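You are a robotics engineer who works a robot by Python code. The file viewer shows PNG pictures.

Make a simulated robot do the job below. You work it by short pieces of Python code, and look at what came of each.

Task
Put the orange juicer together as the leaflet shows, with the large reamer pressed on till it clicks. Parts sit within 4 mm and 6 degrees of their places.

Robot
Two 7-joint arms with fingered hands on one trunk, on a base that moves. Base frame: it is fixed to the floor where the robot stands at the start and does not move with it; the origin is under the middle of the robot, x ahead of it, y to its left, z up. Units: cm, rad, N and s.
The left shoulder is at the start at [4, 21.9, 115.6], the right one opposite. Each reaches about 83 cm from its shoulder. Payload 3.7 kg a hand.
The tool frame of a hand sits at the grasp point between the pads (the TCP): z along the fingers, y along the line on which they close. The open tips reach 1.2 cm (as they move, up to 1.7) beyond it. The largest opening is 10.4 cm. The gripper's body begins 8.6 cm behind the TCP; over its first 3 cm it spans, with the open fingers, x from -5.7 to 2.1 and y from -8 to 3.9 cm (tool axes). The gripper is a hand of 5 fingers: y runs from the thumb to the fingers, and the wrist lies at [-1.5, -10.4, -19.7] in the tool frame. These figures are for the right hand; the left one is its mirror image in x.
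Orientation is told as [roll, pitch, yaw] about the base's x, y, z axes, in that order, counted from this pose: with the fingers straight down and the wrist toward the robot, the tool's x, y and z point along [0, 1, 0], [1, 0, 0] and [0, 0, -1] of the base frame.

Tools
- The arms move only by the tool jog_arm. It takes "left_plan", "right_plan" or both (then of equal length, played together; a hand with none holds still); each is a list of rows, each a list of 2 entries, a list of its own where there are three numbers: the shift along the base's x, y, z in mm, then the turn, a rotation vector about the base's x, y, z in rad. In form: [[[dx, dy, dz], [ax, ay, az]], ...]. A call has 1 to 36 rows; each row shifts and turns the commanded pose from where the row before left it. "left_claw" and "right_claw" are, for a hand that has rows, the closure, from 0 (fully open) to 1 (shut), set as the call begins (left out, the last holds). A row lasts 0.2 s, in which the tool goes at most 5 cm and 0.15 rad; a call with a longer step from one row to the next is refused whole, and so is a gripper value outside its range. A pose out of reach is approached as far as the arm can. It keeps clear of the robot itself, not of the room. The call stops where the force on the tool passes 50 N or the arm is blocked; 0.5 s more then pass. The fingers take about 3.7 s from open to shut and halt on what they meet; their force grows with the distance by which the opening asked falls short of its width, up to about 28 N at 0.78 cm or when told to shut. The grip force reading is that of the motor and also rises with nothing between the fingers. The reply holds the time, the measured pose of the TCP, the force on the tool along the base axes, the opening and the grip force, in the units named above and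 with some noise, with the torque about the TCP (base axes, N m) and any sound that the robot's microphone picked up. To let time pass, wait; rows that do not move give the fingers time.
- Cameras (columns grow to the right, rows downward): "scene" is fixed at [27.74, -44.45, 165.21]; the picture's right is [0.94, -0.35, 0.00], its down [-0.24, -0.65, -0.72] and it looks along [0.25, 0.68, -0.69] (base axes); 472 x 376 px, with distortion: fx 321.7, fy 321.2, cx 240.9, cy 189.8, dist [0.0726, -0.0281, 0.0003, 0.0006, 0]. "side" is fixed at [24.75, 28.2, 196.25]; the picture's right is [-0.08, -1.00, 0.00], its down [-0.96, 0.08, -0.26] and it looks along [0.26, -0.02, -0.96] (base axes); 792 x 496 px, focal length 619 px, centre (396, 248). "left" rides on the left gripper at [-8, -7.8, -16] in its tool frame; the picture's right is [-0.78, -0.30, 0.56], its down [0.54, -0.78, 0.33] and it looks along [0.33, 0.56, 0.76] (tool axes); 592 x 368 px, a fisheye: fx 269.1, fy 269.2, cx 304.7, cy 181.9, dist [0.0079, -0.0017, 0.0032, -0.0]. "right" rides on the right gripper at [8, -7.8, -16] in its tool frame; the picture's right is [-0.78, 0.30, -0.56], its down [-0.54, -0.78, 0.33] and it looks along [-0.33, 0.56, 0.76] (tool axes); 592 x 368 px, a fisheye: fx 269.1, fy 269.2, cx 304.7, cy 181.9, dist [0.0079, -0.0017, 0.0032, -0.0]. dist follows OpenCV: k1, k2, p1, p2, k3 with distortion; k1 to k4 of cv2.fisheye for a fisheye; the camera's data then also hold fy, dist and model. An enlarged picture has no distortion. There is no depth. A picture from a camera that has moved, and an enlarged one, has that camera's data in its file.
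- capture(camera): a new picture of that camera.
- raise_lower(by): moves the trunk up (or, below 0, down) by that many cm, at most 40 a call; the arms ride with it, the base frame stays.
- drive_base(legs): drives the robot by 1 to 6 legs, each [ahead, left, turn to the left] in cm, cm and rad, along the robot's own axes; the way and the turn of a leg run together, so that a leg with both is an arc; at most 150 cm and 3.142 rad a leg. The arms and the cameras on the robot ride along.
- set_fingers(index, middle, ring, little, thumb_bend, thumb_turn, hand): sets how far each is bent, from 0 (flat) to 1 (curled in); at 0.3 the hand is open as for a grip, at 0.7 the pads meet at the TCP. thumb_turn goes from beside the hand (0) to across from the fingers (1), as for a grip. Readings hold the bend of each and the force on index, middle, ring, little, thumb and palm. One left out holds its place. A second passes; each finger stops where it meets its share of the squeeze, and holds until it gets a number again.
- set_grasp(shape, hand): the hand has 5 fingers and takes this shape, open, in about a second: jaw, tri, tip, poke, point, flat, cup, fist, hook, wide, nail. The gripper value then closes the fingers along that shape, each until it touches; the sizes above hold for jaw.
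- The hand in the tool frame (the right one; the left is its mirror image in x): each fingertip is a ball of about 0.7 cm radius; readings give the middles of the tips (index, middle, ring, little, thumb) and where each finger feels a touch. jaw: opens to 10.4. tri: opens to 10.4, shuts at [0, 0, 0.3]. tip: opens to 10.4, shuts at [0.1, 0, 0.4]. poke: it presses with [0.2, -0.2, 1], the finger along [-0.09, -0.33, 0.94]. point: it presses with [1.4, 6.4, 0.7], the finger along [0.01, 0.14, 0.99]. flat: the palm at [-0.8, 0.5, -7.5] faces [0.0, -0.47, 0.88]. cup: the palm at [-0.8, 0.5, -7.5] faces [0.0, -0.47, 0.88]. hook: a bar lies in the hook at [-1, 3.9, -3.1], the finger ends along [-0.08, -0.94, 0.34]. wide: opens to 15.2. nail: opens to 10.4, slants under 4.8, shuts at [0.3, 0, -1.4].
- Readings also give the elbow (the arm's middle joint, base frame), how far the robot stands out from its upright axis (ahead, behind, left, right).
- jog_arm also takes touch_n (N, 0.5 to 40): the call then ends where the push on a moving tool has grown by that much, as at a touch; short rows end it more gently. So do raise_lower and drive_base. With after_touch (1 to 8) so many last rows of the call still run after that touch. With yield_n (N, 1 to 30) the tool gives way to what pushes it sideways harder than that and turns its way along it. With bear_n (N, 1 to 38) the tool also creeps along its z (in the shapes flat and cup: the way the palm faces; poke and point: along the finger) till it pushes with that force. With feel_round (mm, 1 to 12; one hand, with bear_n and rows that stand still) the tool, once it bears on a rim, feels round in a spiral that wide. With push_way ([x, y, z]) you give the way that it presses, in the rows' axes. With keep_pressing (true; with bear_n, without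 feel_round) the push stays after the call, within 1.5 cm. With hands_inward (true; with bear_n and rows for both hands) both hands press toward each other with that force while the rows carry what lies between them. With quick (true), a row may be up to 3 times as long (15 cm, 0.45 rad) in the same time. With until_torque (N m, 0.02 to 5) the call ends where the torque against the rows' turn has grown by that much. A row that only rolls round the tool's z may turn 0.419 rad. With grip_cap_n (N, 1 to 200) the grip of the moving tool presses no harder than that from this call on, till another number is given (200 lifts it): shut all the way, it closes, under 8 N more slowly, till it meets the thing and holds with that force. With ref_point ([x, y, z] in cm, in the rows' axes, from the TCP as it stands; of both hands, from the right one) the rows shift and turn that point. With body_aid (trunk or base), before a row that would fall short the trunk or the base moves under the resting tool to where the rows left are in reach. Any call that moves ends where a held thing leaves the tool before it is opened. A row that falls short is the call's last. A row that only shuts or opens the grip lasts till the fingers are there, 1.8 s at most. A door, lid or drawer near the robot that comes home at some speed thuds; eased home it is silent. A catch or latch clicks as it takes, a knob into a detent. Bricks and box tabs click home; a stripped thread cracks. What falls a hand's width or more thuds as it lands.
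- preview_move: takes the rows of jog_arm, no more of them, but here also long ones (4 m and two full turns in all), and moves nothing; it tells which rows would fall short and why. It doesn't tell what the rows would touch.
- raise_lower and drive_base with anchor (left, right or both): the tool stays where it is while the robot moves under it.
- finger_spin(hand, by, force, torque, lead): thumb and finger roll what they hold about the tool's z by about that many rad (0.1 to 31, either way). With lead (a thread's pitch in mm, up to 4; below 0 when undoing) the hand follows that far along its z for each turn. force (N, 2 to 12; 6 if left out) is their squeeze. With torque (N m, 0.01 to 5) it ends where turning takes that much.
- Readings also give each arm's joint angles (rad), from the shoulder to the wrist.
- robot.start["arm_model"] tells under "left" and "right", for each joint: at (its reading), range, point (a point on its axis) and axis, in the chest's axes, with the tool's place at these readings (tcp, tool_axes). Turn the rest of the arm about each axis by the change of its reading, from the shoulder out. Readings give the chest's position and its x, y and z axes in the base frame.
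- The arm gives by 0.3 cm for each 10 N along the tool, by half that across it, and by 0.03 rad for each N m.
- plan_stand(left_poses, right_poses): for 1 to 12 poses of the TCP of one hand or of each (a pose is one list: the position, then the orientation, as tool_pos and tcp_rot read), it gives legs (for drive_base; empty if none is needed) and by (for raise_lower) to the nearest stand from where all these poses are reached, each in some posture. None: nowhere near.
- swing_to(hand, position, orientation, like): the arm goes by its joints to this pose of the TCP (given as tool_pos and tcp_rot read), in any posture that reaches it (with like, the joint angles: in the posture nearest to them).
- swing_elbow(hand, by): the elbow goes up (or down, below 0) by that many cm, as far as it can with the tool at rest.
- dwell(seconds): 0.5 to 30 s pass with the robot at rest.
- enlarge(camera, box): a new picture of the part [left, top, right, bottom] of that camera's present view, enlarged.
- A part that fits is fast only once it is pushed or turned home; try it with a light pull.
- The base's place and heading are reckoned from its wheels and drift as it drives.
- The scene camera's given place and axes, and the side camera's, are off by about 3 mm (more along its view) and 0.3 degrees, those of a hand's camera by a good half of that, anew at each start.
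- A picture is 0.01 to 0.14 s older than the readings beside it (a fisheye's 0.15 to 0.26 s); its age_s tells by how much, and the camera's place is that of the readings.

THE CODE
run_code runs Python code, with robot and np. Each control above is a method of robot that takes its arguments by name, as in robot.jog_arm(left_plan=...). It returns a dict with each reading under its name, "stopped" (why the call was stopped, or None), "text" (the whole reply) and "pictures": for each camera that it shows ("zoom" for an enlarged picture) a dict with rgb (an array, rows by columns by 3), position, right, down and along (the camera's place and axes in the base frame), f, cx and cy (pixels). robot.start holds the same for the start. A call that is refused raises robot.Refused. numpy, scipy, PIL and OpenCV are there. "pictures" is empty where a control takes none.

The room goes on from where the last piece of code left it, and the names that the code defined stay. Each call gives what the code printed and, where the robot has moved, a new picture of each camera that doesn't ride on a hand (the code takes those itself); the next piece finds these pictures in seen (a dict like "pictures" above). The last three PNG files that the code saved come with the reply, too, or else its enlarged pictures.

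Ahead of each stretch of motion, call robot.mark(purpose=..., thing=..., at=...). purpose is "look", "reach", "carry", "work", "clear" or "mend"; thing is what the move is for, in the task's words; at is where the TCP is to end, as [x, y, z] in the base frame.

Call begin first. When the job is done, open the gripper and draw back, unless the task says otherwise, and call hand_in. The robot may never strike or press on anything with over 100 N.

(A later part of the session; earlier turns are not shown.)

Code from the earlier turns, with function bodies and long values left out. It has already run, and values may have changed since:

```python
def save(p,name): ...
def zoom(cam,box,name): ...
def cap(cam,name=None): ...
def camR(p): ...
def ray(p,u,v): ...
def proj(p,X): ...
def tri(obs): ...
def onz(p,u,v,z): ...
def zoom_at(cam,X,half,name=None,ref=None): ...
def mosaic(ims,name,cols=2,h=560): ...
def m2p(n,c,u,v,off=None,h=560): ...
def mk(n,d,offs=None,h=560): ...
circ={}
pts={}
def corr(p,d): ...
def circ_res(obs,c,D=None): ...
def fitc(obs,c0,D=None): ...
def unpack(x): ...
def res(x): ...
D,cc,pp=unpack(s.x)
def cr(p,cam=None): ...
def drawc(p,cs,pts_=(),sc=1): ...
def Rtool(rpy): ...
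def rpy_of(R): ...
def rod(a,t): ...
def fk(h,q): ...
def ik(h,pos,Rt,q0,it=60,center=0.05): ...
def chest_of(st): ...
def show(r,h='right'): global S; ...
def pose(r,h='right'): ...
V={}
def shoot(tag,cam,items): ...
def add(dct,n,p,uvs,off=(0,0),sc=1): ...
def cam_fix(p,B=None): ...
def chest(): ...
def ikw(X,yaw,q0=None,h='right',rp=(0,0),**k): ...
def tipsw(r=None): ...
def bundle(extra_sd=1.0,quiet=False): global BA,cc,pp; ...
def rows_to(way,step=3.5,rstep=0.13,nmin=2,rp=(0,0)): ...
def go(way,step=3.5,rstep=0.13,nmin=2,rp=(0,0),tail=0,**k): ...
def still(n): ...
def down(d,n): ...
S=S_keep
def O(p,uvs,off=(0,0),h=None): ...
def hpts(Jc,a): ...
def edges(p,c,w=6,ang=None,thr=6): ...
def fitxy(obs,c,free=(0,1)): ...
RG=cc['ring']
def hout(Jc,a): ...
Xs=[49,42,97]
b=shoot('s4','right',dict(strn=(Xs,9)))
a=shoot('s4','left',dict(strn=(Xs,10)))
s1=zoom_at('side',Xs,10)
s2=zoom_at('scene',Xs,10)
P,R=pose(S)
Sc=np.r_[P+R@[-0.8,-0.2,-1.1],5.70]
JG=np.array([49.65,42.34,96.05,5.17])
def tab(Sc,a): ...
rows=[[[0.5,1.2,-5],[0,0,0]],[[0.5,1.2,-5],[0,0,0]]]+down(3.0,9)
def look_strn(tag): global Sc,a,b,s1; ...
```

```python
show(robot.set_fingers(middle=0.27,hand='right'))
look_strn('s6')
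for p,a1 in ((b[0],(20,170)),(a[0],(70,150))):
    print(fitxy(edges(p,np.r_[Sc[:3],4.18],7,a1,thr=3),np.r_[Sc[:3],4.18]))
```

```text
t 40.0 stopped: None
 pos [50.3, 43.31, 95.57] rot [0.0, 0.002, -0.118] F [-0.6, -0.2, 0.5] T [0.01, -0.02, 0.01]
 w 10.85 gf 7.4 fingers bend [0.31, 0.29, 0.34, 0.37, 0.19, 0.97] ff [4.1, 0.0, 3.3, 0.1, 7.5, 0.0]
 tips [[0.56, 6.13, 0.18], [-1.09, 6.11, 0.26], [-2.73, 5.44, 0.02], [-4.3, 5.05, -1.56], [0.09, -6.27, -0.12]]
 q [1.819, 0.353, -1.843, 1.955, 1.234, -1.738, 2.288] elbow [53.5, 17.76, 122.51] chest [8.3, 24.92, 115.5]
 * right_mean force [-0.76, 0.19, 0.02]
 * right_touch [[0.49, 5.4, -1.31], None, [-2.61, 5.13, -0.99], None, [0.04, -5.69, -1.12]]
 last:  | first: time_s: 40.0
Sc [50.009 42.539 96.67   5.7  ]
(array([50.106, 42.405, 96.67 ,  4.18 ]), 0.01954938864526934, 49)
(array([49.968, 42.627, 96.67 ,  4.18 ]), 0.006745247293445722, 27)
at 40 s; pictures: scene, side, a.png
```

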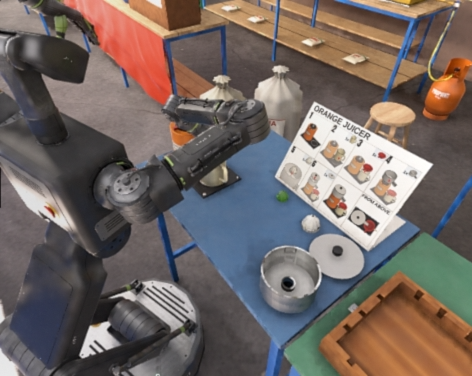

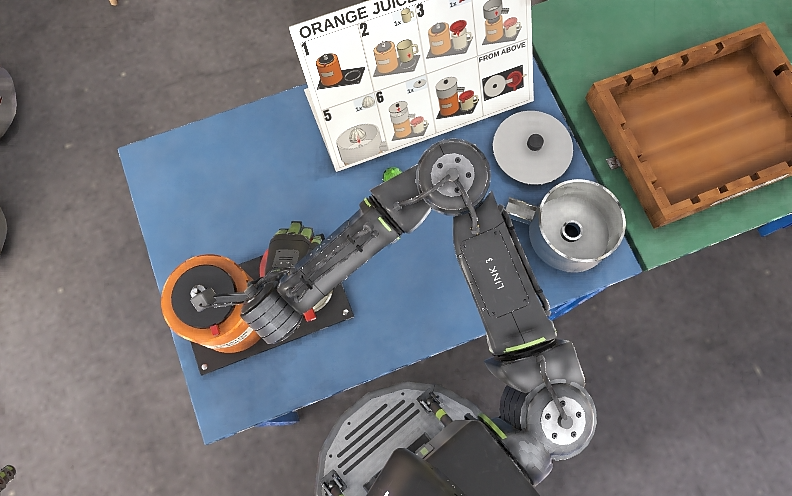

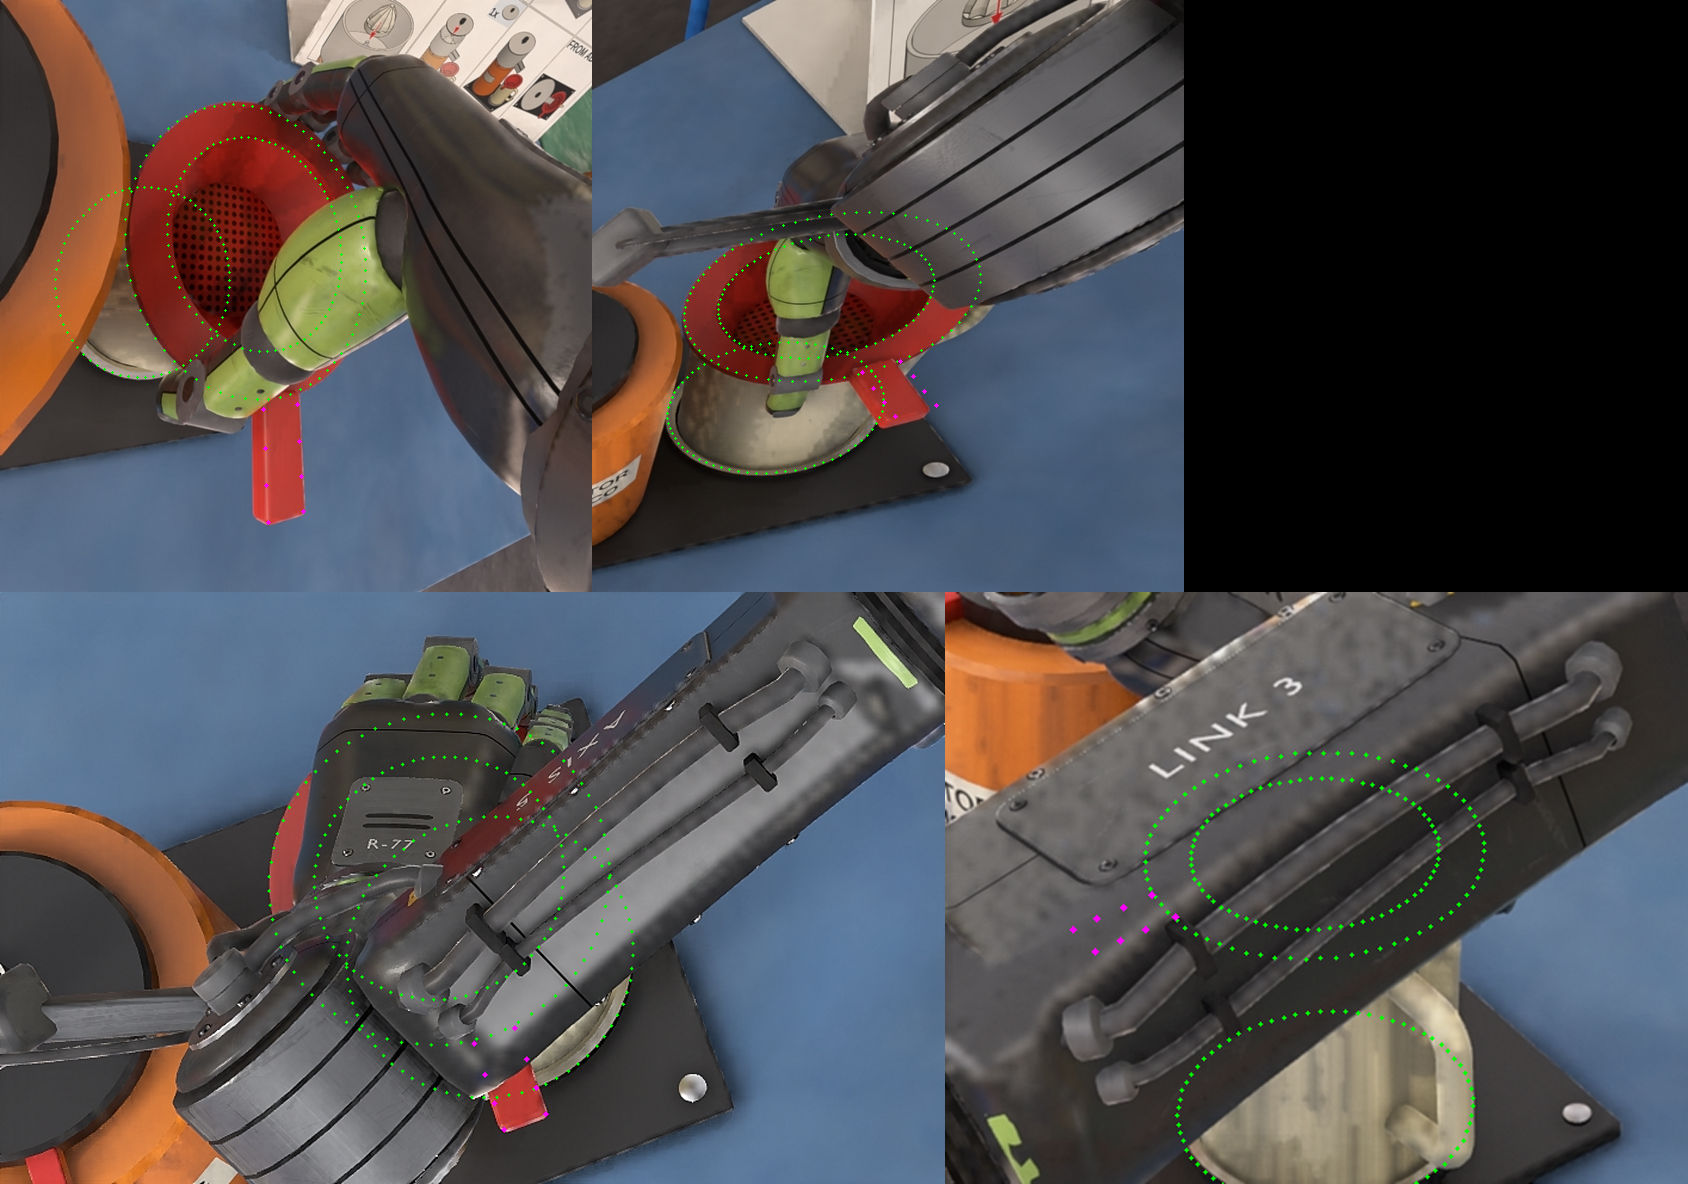

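```python
rows=[[[-2,-0.5,0],[0,0,.004]],[[-1.5,-0.4,-1],[0,0,.004]]]+down(0.45,3)
show(robot.jog_arm(right_plan=rows,touch_n=3))
look_strn('s7')
for p,a1 in ((b[0],(20,170)),(a[0],(70,150))):
    print(fitxy(edges(p,np.r_[Sc[:3],4.18],7,a1,thr=3),np.r_[Sc[:3],4.18]))
```

```text
t 41.6 stopped: stopped in row 5 (right hand): the force on the tool changed by as much as was asked; the commanded pose now lies on the row's line, as far along as the tool got
 pos [49.89, 43.24, 95.42] rot [0.0, 0.004, -0.111] F [-0.8, -0.2, 0.3] T [0.0, 0.09, 0.01]
 w 10.85 gf 7.2 fingers bend [0.31, 0.29, 0.34, 0.37, 0.19, 0.97] ff [3.9, 0.0, 3.4, 0.1, 7.2, 0.0]
 tips [[0.56, 6.13, 0.18], [-1.09, 6.11, 0.26], [-2.73, 5.44, 0.02], [-4.3, 5.05, -1.56], [-0.04, -6.27, -0.08]]
 q [1.813, 0.353, -1.841, 1.965, 1.23, -1.74, 2.292] elbow [53.55, 18.04, 122.8] chest [8.3, 24.92, 115.5]
 * right_touch [[0.35, 5.43, -1.47], None, [-2.64, 5.16, -0.96], None, [0.03, -5.74, -1.24]]
 * right joints allow a turn about the tool's z of [1.396, -4.887]
 * stopped in row 5 (right hand) the force on the tool changed by as much as was asked; the commanded pose now lies on the row's line, as far along as the tool got
 last: stopped in row 5 (right hand): the force on the tool changed by as much as was asked; the commanded pose now lies on the row's line, as far along as the tool got | first: time_s: 41.6
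Sc [49.607 42.467 96.521  5.7  ]
(array([49.777, 42.308, 96.521,  4.18 ]), 0.014551998284483059, 48)
(array([49.677, 42.528, 96.521,  4.18 ]), 0.004770691127291116, 27)
at 42 s; pictures: scene, side, a.png
```

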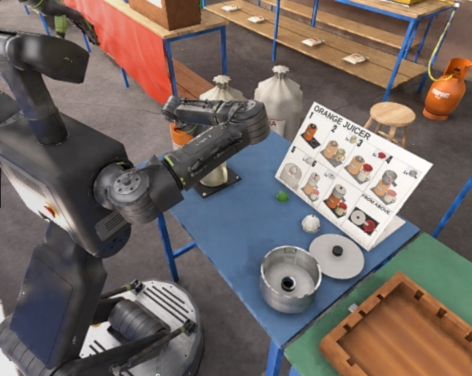

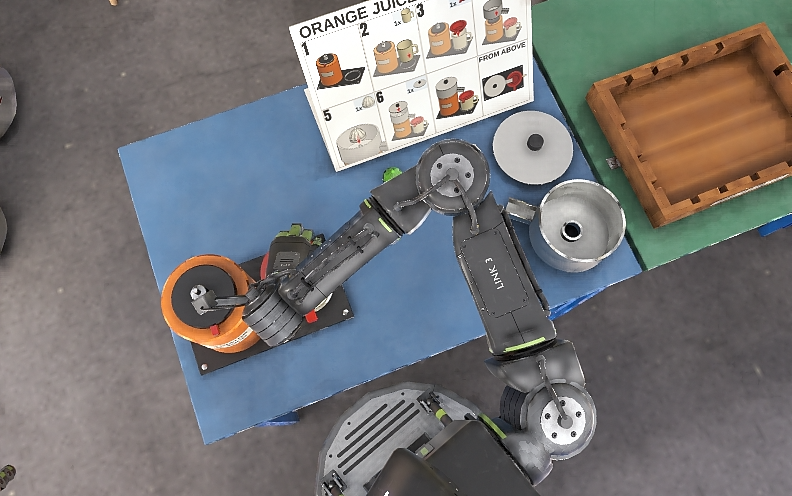

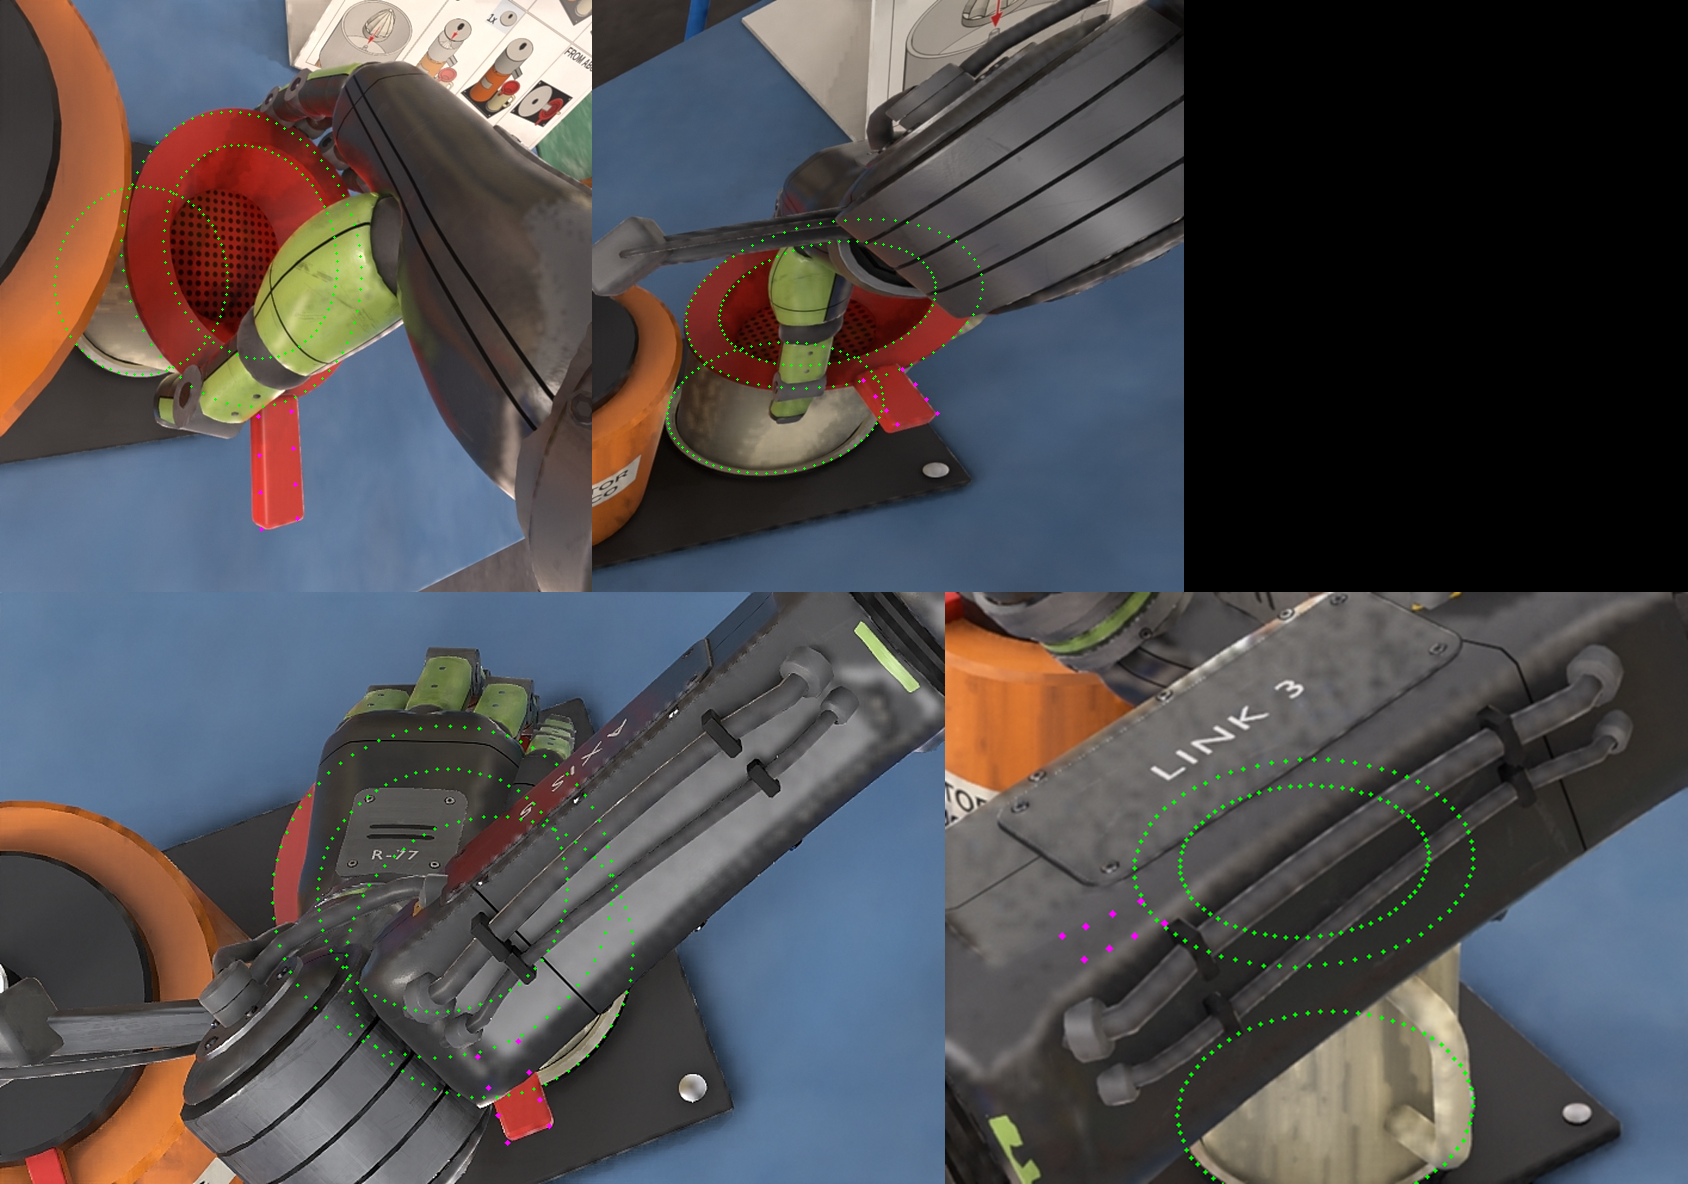

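```python
robot.mark(purpose='clear',thing='strainer',at=[49.9,43.2,102])
show(robot.set_grasp(shape='wide',hand='right'))
for y in (135,145,155):
    print(y,ikw([55.5,-7.4,87],y,[1.2,1.7,-1.5,1.6,2.2,-1.5,-2.1]),ikw([55.5,-7.4,100],y,[1.2,1.7,-1.5,1.6,2.2,-1.5,-2.1]),sep='\n')
    print(ikw([45.7,55.9,111],y-135),ikw([45.7,55.9,103],y-135),sep='\n')
rows=rows_to([(49.9,43.2,102,-6),(53,25,106,55),(55.5,-7.4,101,142)],step=4,rstep=0.14)
print(len(rows),robot.preview_move(right_plan=rows+down(14,4))['text'])
```

```text
t 42.5 stopped: None
 pos [49.89, 43.24, 95.38] rot [0.0, 0.003, -0.111] F [0.0, -0.3, -0.5] T [-0.01, -0.01, 0.01]
 w 14.21 gf 0.0 wide bend [0.19, 0.2, 0.18, 0.09, 0.0, 1.0] ff [0.1, 0.0, 0.0, 0.0, 0.1, 0.0]
 tips [[0.59, 7.71, -1.02], [-1.1, 7.65, -0.79], [-2.74, 7.71, -1.13], [-4.38, 7.19, -3.1], [0.17, -7.99, -0.93]]
 q [1.813, 0.351, -1.843, 1.967, 1.229, -1.74, 2.293] elbow [53.3, 17.92, 122.45] chest [8.31, 24.92, 115.5]
 last:  | first: time_s: 42.5
135
(array([ 1.148,  1.805, -1.56 ,  1.532,  2.253, -1.522, -2.186]), np.float64(7.83912330607141e-12), np.float64(0.4852170016385242), array([ 37.46 , -19.813, 117.798]))
(array([ 0.966,  1.914, -1.069,  1.565,  2.339, -1.8  , -2.02 ]), np.float64(9.462860016097089e-12), np.float64(0.207447625189086), array([ 35.375, -20.192, 121.48 ]))
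(array([ 2.18 , -0.046, -1.82 ,  1.399,  1.618, -1.673,  1.927]), np.float64(6.132275982141477e-12), np.float64(0.33374152594410944), array([ 43.734,  26.41 , 133.224]))
(array([ 2.016, -0.042, -1.849,  1.498,  1.474, -1.635,  2.065]), np.float64(1.740705633364389e-12), np.float64(0.35984940097437756), array([ 45.959,  27.721, 128.654]))
145
(array([ 1.041,  1.767, -1.457,  1.527,  2.207, -1.584, -2.298]), np.float64(7.831470570184223e-12), np.float64(0.42345999196048356), array([ 38.705, -19.186, 117.898]))
(array([ 0.79 ,  1.902, -0.937,  1.56 ,  2.328, -1.842, -2.17 ]), np.float64(2.0326970167175872e-11), np.float64(0.16550571195113895), array([ 36.624, -19.421, 122.576]))
(array([ 2.157,  0.02 , -1.775,  1.482,  1.546, -1.613,  1.81 ]), np.float64(2.958736249419537e-12), np.float64(0.3944570606198319), array([ 45.309,  24.958, 132.767]))
(array([ 1.99 ,  0.024, -1.809,  1.58 ,  1.387, -1.582,  1.943]), np.float64(6.426979543190397e-13), np.float64(0.4246956211068371), array([ 47.466,  26.261, 128.04 ]))
155
(array([ 0.952,  1.736, -1.36 ,  1.534,  2.146, -1.643, -2.402]), np.float64(8.598187206439638e-12), np.float64(0.3643869740662884), array([ 39.691, -18.652, 117.805]))
(array([ 0.612,  1.905, -0.802,  1.566,  2.309, -1.87 , -2.321]), np.float64(4.609112076363141e-11), np.float64(0.1369375376023323), array([ 37.693, -18.592, 123.759]))
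(array([ 2.123,  0.086, -1.726,  1.552,  1.48 , -1.554,  1.678]), np.float64(1.6268557336710877e-12), np.float64(0.452694647804178), array([ 46.923,  23.544, 131.932]))
(array([ 1.954,  0.09 , -1.763,  1.648,  1.308, -1.529,  1.805]), np.float64(1.5531679277886164e-13), np.float64(0.47773701245344724), array([ 48.987,  24.758, 127.047]))
22 every row is in reach
right fingertips at the last pose, as now bent (base frame): [[49.0, -3.2, 88.1], [49.9, -1.7, 88.0], [50.9, -0.5, 88.4], [52.4, 0.5, 90.3], [61.9, -12.6, 88.3]]
at 43 s; pictures: scene, side
```

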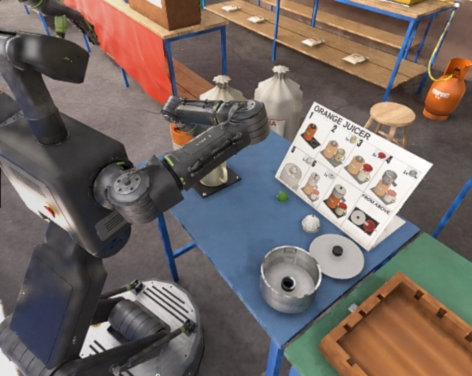

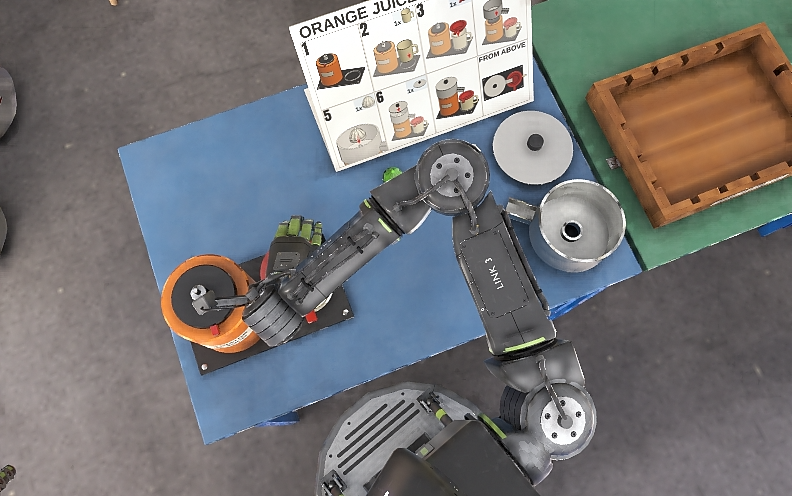

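```python
robot.mark(purpose='reach',thing='bowl',at=[55.5,-7.4,87.0])
go([(49.9,43.2,102,-6),(53,25,106,55),(55.5,-7.4,101,138)],step=4,rstep=0.14)
show(robot.set_grasp(shape='tri',hand='right'))
s1=zoom_at('side',[49,42,94],10); s2=zoom_at('scene',[49,42,93],10); a=shoot('b1','left',dict(strn=([49,42,94],10)))
b=shoot('b1','right',dict(bowl=([55.5,-6,90],11)))
Sc=np.array([49.7,42.4,96.5,5.7])
bc=[cc['bowl'],cc['tube']]
mosaic([drawc(cam_fix(p),[Sc,np.r_[Sc[:3],4.18],RG]+bc,tab(Sc,-163.6)+hpts(JG,-73.6)+[pp['sp1'],pp['sp2']]) for p in (b[0],a[0],s1,s2)],'a.png',cols=2,h=592)
```

```text
t 48.1 stopped: None
 pos [55.53, -7.45, 100.96] rot [0.001, 0.0, 2.411] F [-0.3, -0.1, -0.4] T [-0.02, -0.01, -0.01]
 w 15.19 gf 0.1 wide bend [0.15, 0.16, 0.13, 0.0, 0.0, 1.0] ff [0.0, 0.1, 0.1, 0.0, 0.1, 0.1]
 tips [[0.7, 8.19, -1.5], [-1.06, 8.32, -1.28], [-2.72, 8.28, -1.68], [-4.47, 7.76, -3.65], [0.02, -8.42, -1.49]]
 q [1.52, 1.827, -1.367, 1.552, 2.19, -2.004, -1.908] elbow [36.54, -20.4, 116.28] chest [8.25, 24.55, 115.59]
 * right joints allow a turn about the tool's z of [5.585, -1.222]
 last:  | first: time_s: 48.1
t 49.0 stopped: None
 pos [55.53, -7.46, 100.95] rot [0.001, -0.002, 2.411] F [0.0, 0.0, 0.8] T [0.01, 0.03, -0.01]
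 w 10.38 gf 0.2 tri bend [0.28, 0.29, 0.92, 0.92, 0.27, 0.97] ff [0.0, 0.0, 0.1, 0.0, 0.0, 0.0]
 tips [[0.93, 6.2, 0.22], [-0.9, 6.1, 0.26], [-2.55, -0.72, -5.01], [-3.71, -0.89, -5.5], [0.11, -6.15, 0.08]]
 q [1.52, 1.827, -1.367, 1.55, 2.19, -2.005, -1.908] elbow [36.54, -20.4, 116.28] chest [8.26, 24.54, 115.59]
 last:  | first: time_s: 49.0
at 49 s; pictures: scene, side, a.png
```

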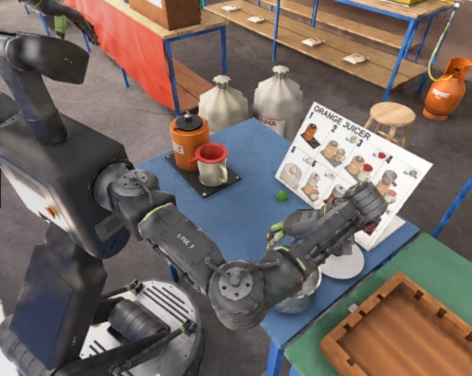

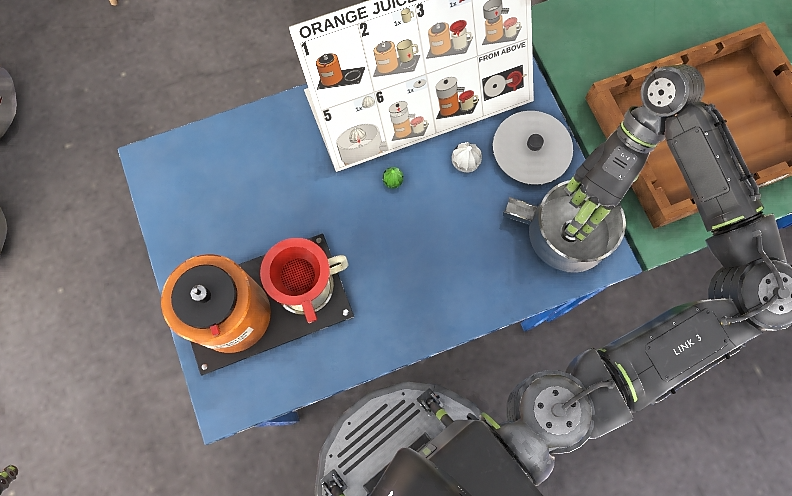

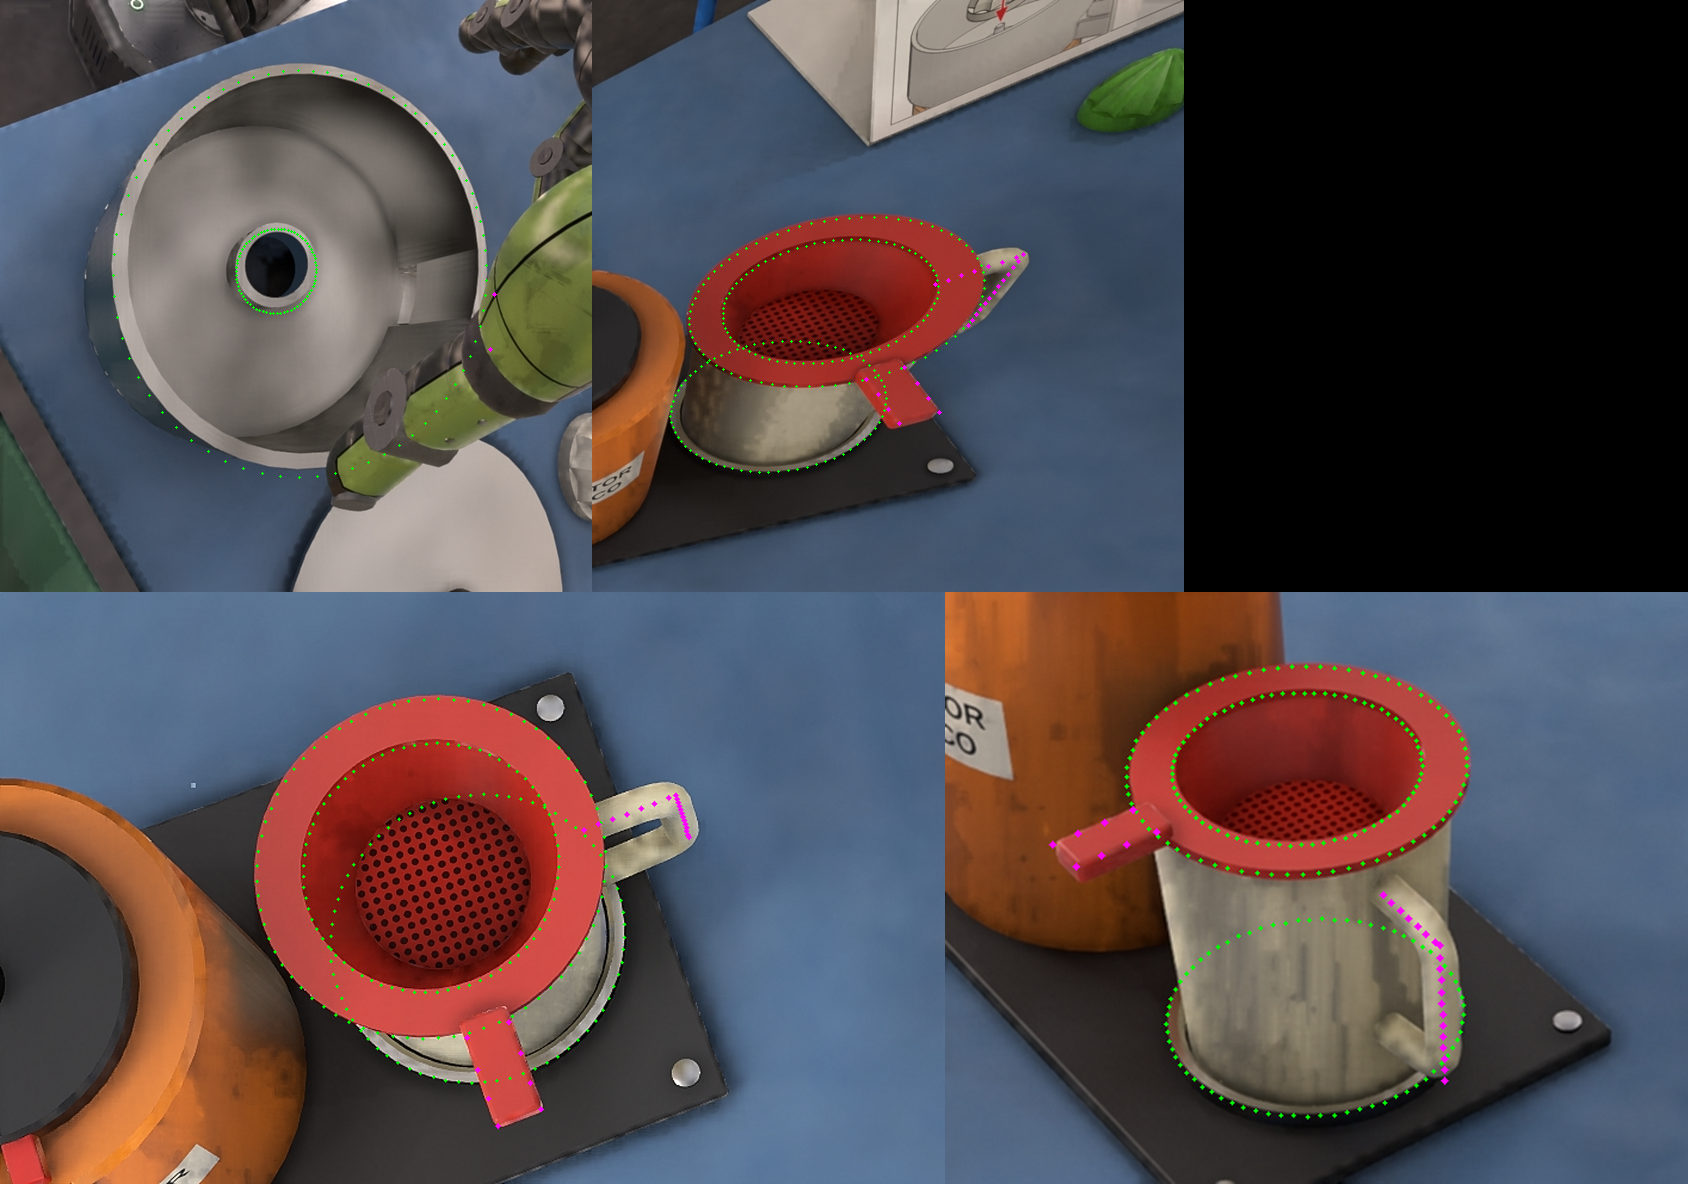

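```python
add(circ,'bowl',b[0],[(300,64),(111,260),(487,255),(300,468),(160,410),(165,120),(430,118)])
add(circ,'tube',b[0],[(276,223),(236,266),(316,266),(276,308)])
def add_edges(n,p,ang,w=4,k=5):
    c,_,_=fitxy(edges(p,cc[n],w,ang),cc[n]); e=edges(p,c,2,ang); r=np.abs(circ_res(e,c)); e=[x for x,y in zip(e,r) if y<.03]
    for i in np.linspace(0,len(e)-1,k).astype(int): circ[n].append((p,e[i][1],e[i][2]))
add_edges('ring',V['j6','right','jug'],(135,280))
add(pts,'screwNR',V['j6','right','jug'],[(259.5,486.5)])
add_edges('strn',V['s2','right','strn'],(80,200))
add(pts,'sh2',V['s2','right','strn'],[(338,511)])
circ['knob']=[o for o in circ['knob'] if o[0]['cam'] in('scene','side')]
bundle()
```

```text
scene [-0.134  0.232 -0.198] [-0.297  0.22  -0.131]
side [0.067 0.075 0.045] [-0.014  0.067 -0.061]
left [-0.173  0.023  0.127] [-0.031 -0.075  0.018]
right [ 0.063 -0.078  0.213] [-0.01   0.266  0.032]
odo [ 0.414 -0.049 -0.009] chi2 162.8576574033034 460
[(('sh1', 'right', None), np.float64(4.0)), (('shot', 'right', None), np.float64(-2.8)), (('shot', 'right', None), np.float64(-2.5)), (('bowl', 'right', 'b1'), np.float64(2.3)), ('right', np.float64(2.2)), (('shot', 'right', None), np.float64(-2.1)), (('bowl', 'right', None), np.float64(-2.1)), (('strn', 'right', 'd'), np.float64(-2.0))]
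ring [49.666 42.413 85.403  5.306]
jug [56.523 22.748 95.522  5.175]
bowl [55.354 -7.446 93.362  7.567]
tube [55.367 -7.441 87.386  1.89 ]
strn [67.918 52.394 87.287  5.701]
strn_in [67.909 52.399 87.325  4.177]
boss [ 45.745  55.886 104.341   1.206]
disc [ 45.778  55.858 101.979   4.888]
body [ 45.757  55.901 100.601   6.967]
lid [73.375 -3.234 85.23   7.764]
knob [73.347 -3.187 87.655  1.602]
screwFR [58.156 39.373 84.942]
screwNR [44.134 35.273 84.942]
screwNL [36.693 60.834 84.941]
shaft [ 45.728  55.834 106.052]
rtip [72.564  9.838 88.818]
sp1 [60.25   4.536 86.877]
sp2 [62.831  3.158 86.777]
sh1 [69.934 43.657 87.761]
sh2 [71.296 44.129 87.828]
leaf [71.774 35.272 84.427]
at 49 s; pictures: none, as the robot has not moved
```

```python
robot.mark(purpose='reach',thing='bowl',at=[55.3,-7.4,87.5])
go([(55.3,-7.37,97,138),(55.3,-7.37,88.6,138)],step=1.1,tail=1,right_claw=0.45)
def look_bowl(tag,X,cs,ps=()):
    global b,s1,s2,a
    b=shoot(tag,'right',dict(bowl=(X,11),tube=(np.array(S['right_tool_pos'])-[0,0,1],5)))
    s1=zoom_at('side',X,12); s2=zoom_at('scene',X,12)
    mosaic([drawc(cam_fix(p),cs,list(ps)+list(tipsw())) for p in (b[0],b[1],s1,s2)],'a.png',cols=2,h=592)
look_bowl('b2',[55.5,-6,90],[cc['bowl'],cc['tube'],cc['tube']-[0,0,1.42,0]],[pp['sp1'],pp['sp2']])
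```

```text
t 52.0 stopped: None
 pos [55.33, -7.35, 88.68] rot [0.0, -0.003, 2.414] F [0.5, 0.4, -0.2] T [0.02, 0.02, 0.01]
 w 5.74 gf 0.0 tri bend [0.48, 0.48, 0.95, 0.96, 0.48, 1.0] ff [0.0, 0.1, 0.1, 0.0, 0.0, 0.0]
 tips [[0.78, 3.52, 0.44], [-0.94, 3.65, 0.4], [-2.39, -0.62, -5.5], [-3.71, -0.91, -6.26], [-0.05, -3.69, 0.38]]
 q [1.384, 1.813, -1.67, 1.553, 2.173, -1.637, -2.145] elbow [36.64, -20.26, 116.22] chest [8.26, 24.55, 115.59]
 * right joints allow a turn about the tool's z of [1.92, -1.222]
 last:  | first: time_s: 52.0
at 52 s; pictures: scene, side, a.png
```

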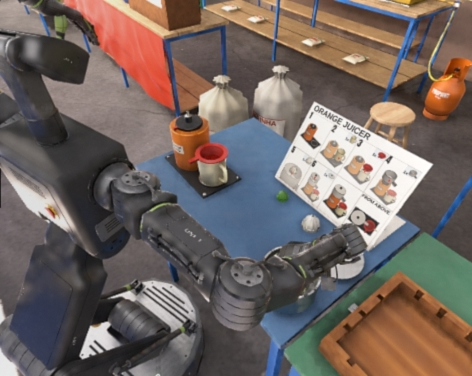

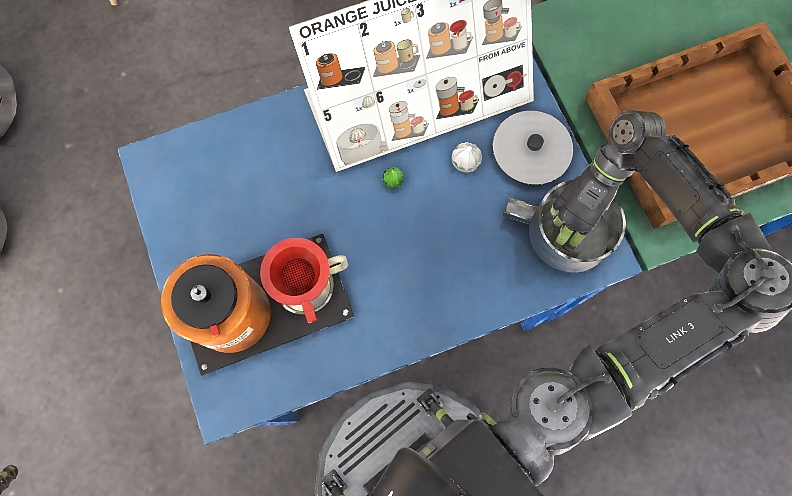

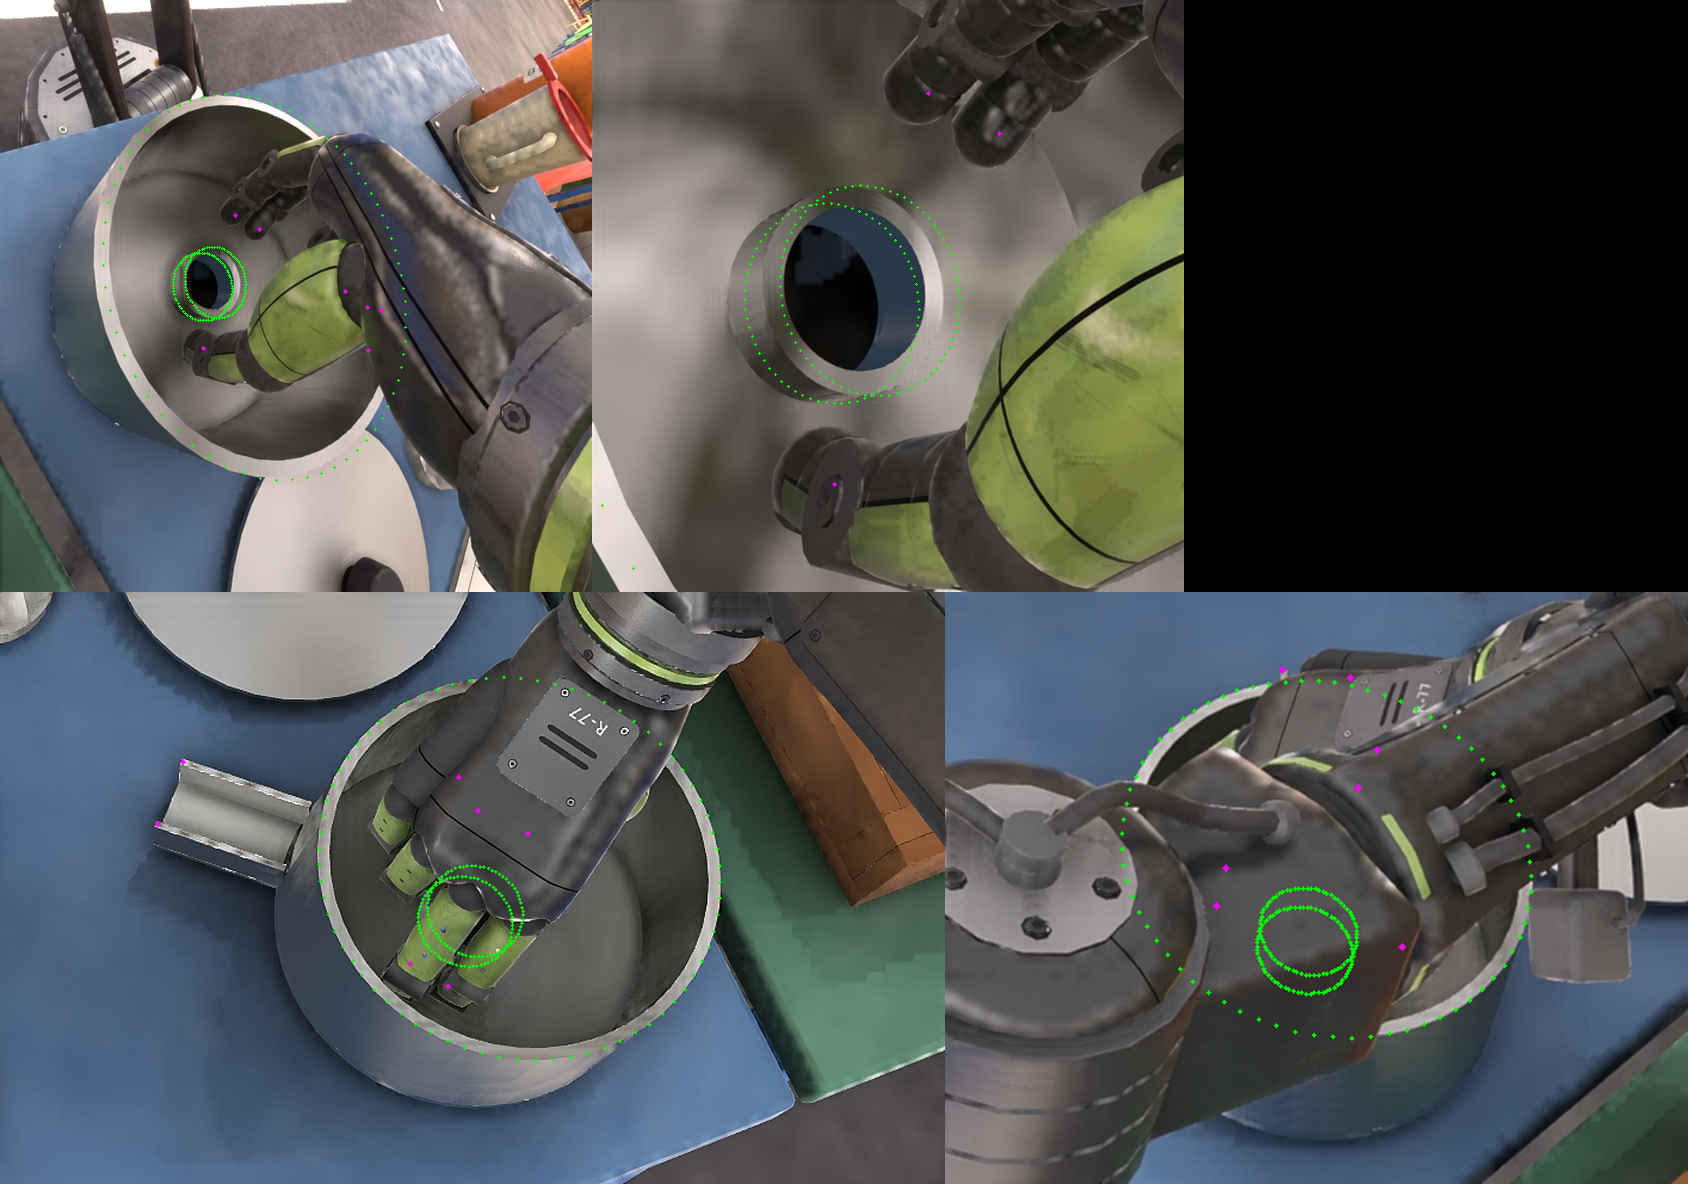

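```python
rows=[[[-0.7,-0.7,-5],[0,0,0]]]+down(0.5,1)+down(1.2,5)
show(robot.jog_arm(right_plan=rows,touch_n=2,right_claw=0.51))
look_bowl('b3',[55.5,-6,90],[cc['bowl'],cc['tube'],cc['tube']-[0,0,1.42,0]],[pp['sp1'],pp['sp2']])
```

```text
t 53.9 stopped: stopped in row 7 (right hand): the force on the tool changed by as much as was asked; the commanded pose now lies on the row's line, as far along as the tool got
 pos [55.26, -7.44, 86.77] rot [0.001, 0.001, 2.413] F [-0.1, -0.4, 1.1] T [0.0, 0.0, 0.03]
 w 5.05 gf 0.1 tri bend [0.5, 0.51, 0.95, 0.96, 0.52, 1.0] ff [0.0, 0.4, 0.0, 0.0, 0.0, 0.0]
 tips [[0.82, 3.13, 0.34], [-0.96, 3.15, 0.44], [-2.56, -0.74, -5.47], [-3.64, -0.8, -6.19], [0.06, -3.29, 0.27]]
 q [1.363, 1.799, -1.71, 1.539, 2.178, -1.588, -2.18] elbow [37.05, -20.27, 116.54] chest [8.25, 24.55, 115.59]
 * right_touch [None, [-1.42, 3.08, 1.17], None, None, None]
 * right joints allow a turn about the tool's z of [1.92, -1.222]
 * stopped in row 7 (right hand) the force on the tool changed by as much as was asked; the commanded pose now lies on the row's line, as far along as the tool got
 last: stopped in row 7 (right hand): the force on the tool changed by as much as was asked; the commanded pose now lies on the row's line, as far along as the tool got | first: time_s: 53.9
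at 54 s; pictures: scene, side, a.png
```

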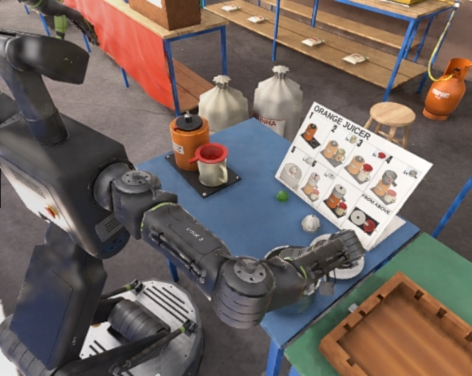

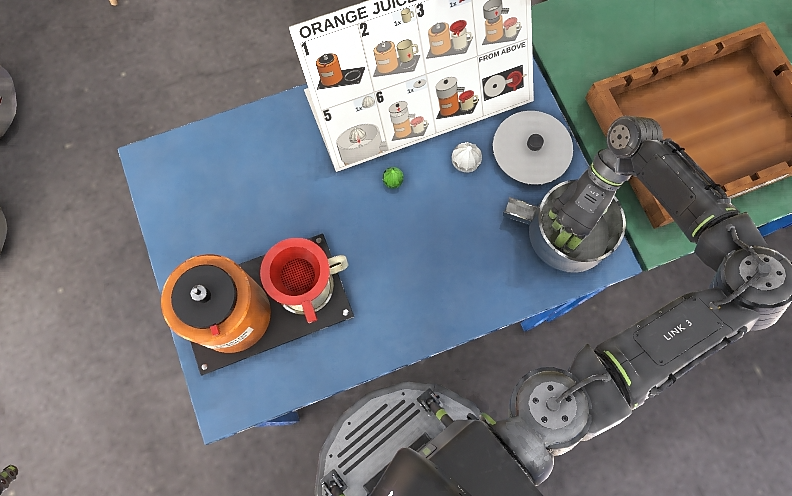

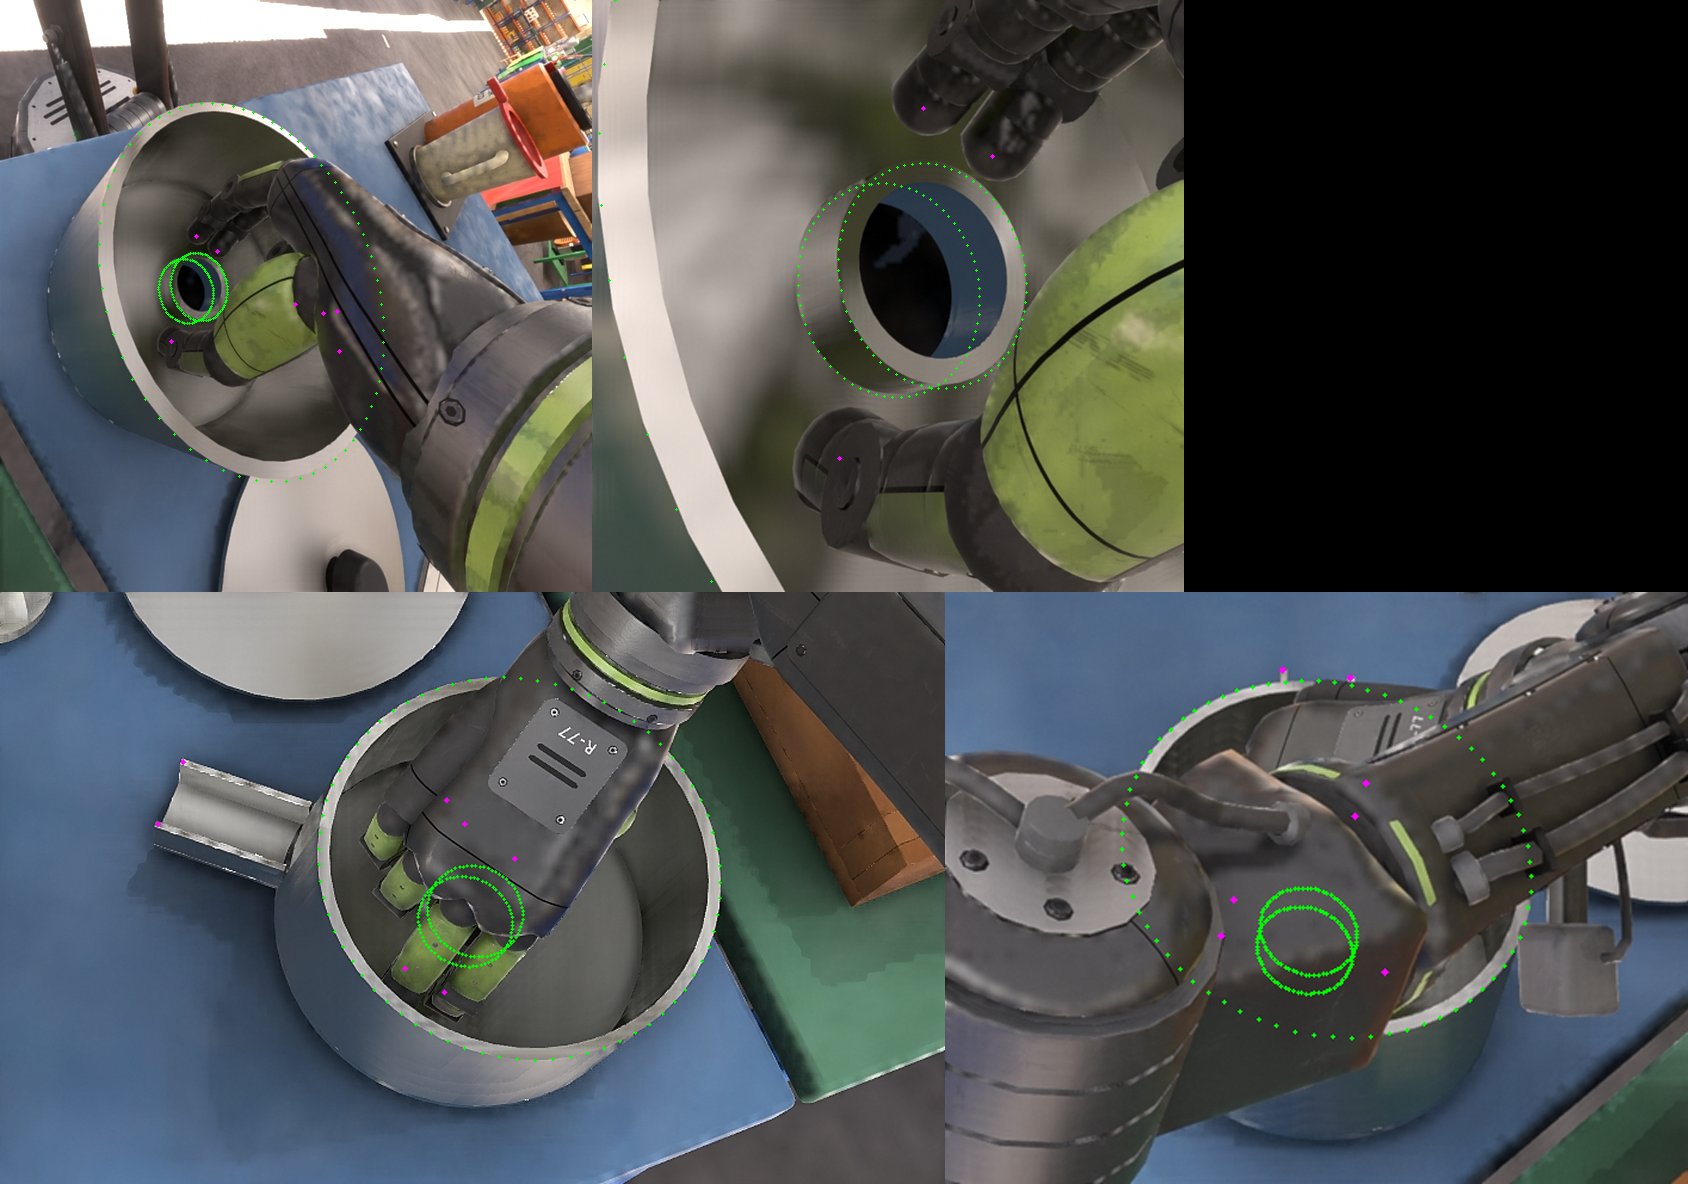

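```python
show(robot.jog_arm(right_plan=[[[0.7,0.7,1.2],[0,0,0]]]+still(6),right_claw=1.0,grip_cap_n=22))
look_bowl('b4',[55.5,-6,90],[cc['bowl'],cc['tube'],cc['tube']-[0,0,1.42,0]],[pp['sp1'],pp['sp2']])
```

```text
t 55.7 stopped: None
 pos [55.26, -7.41, 86.99] rot [0.001, 0.001, 2.413] F [0.3, -0.5, 1.4] T [0.03, 0.01, 0.03]
 w 2.68 gf 21.8 tri bend [0.59, 0.6, 0.99, 1.0, 0.58, 1.0] ff [11.7, 8.8, 0.0, 0.0, 21.1, 0.1]
 tips [[0.88, 2.13, 0.44], [-1.06, 2.09, 0.39], [-2.35, -0.67, -6.18], [-3.57, -0.7, -6.68], [0.0, -2.29, 0.23]]
 q [1.365, 1.799, -1.707, 1.539, 2.178, -1.592, -2.178] elbow [37.16, -19.95, 116.43] chest [8.27, 24.54, 115.59]
 * right_mean force [0.05, 0.09, 0.07]
 * right_touch [[0.76, 1.74, 0.37], [-0.79, 1.64, 0.37], None, None, [0.14, -1.74, 0.31]]
 * right joints allow a turn about the tool's z of [1.92, -1.222]
 last:  | first: time_s: 55.7
at 56 s; pictures: scene, side, a.png
```

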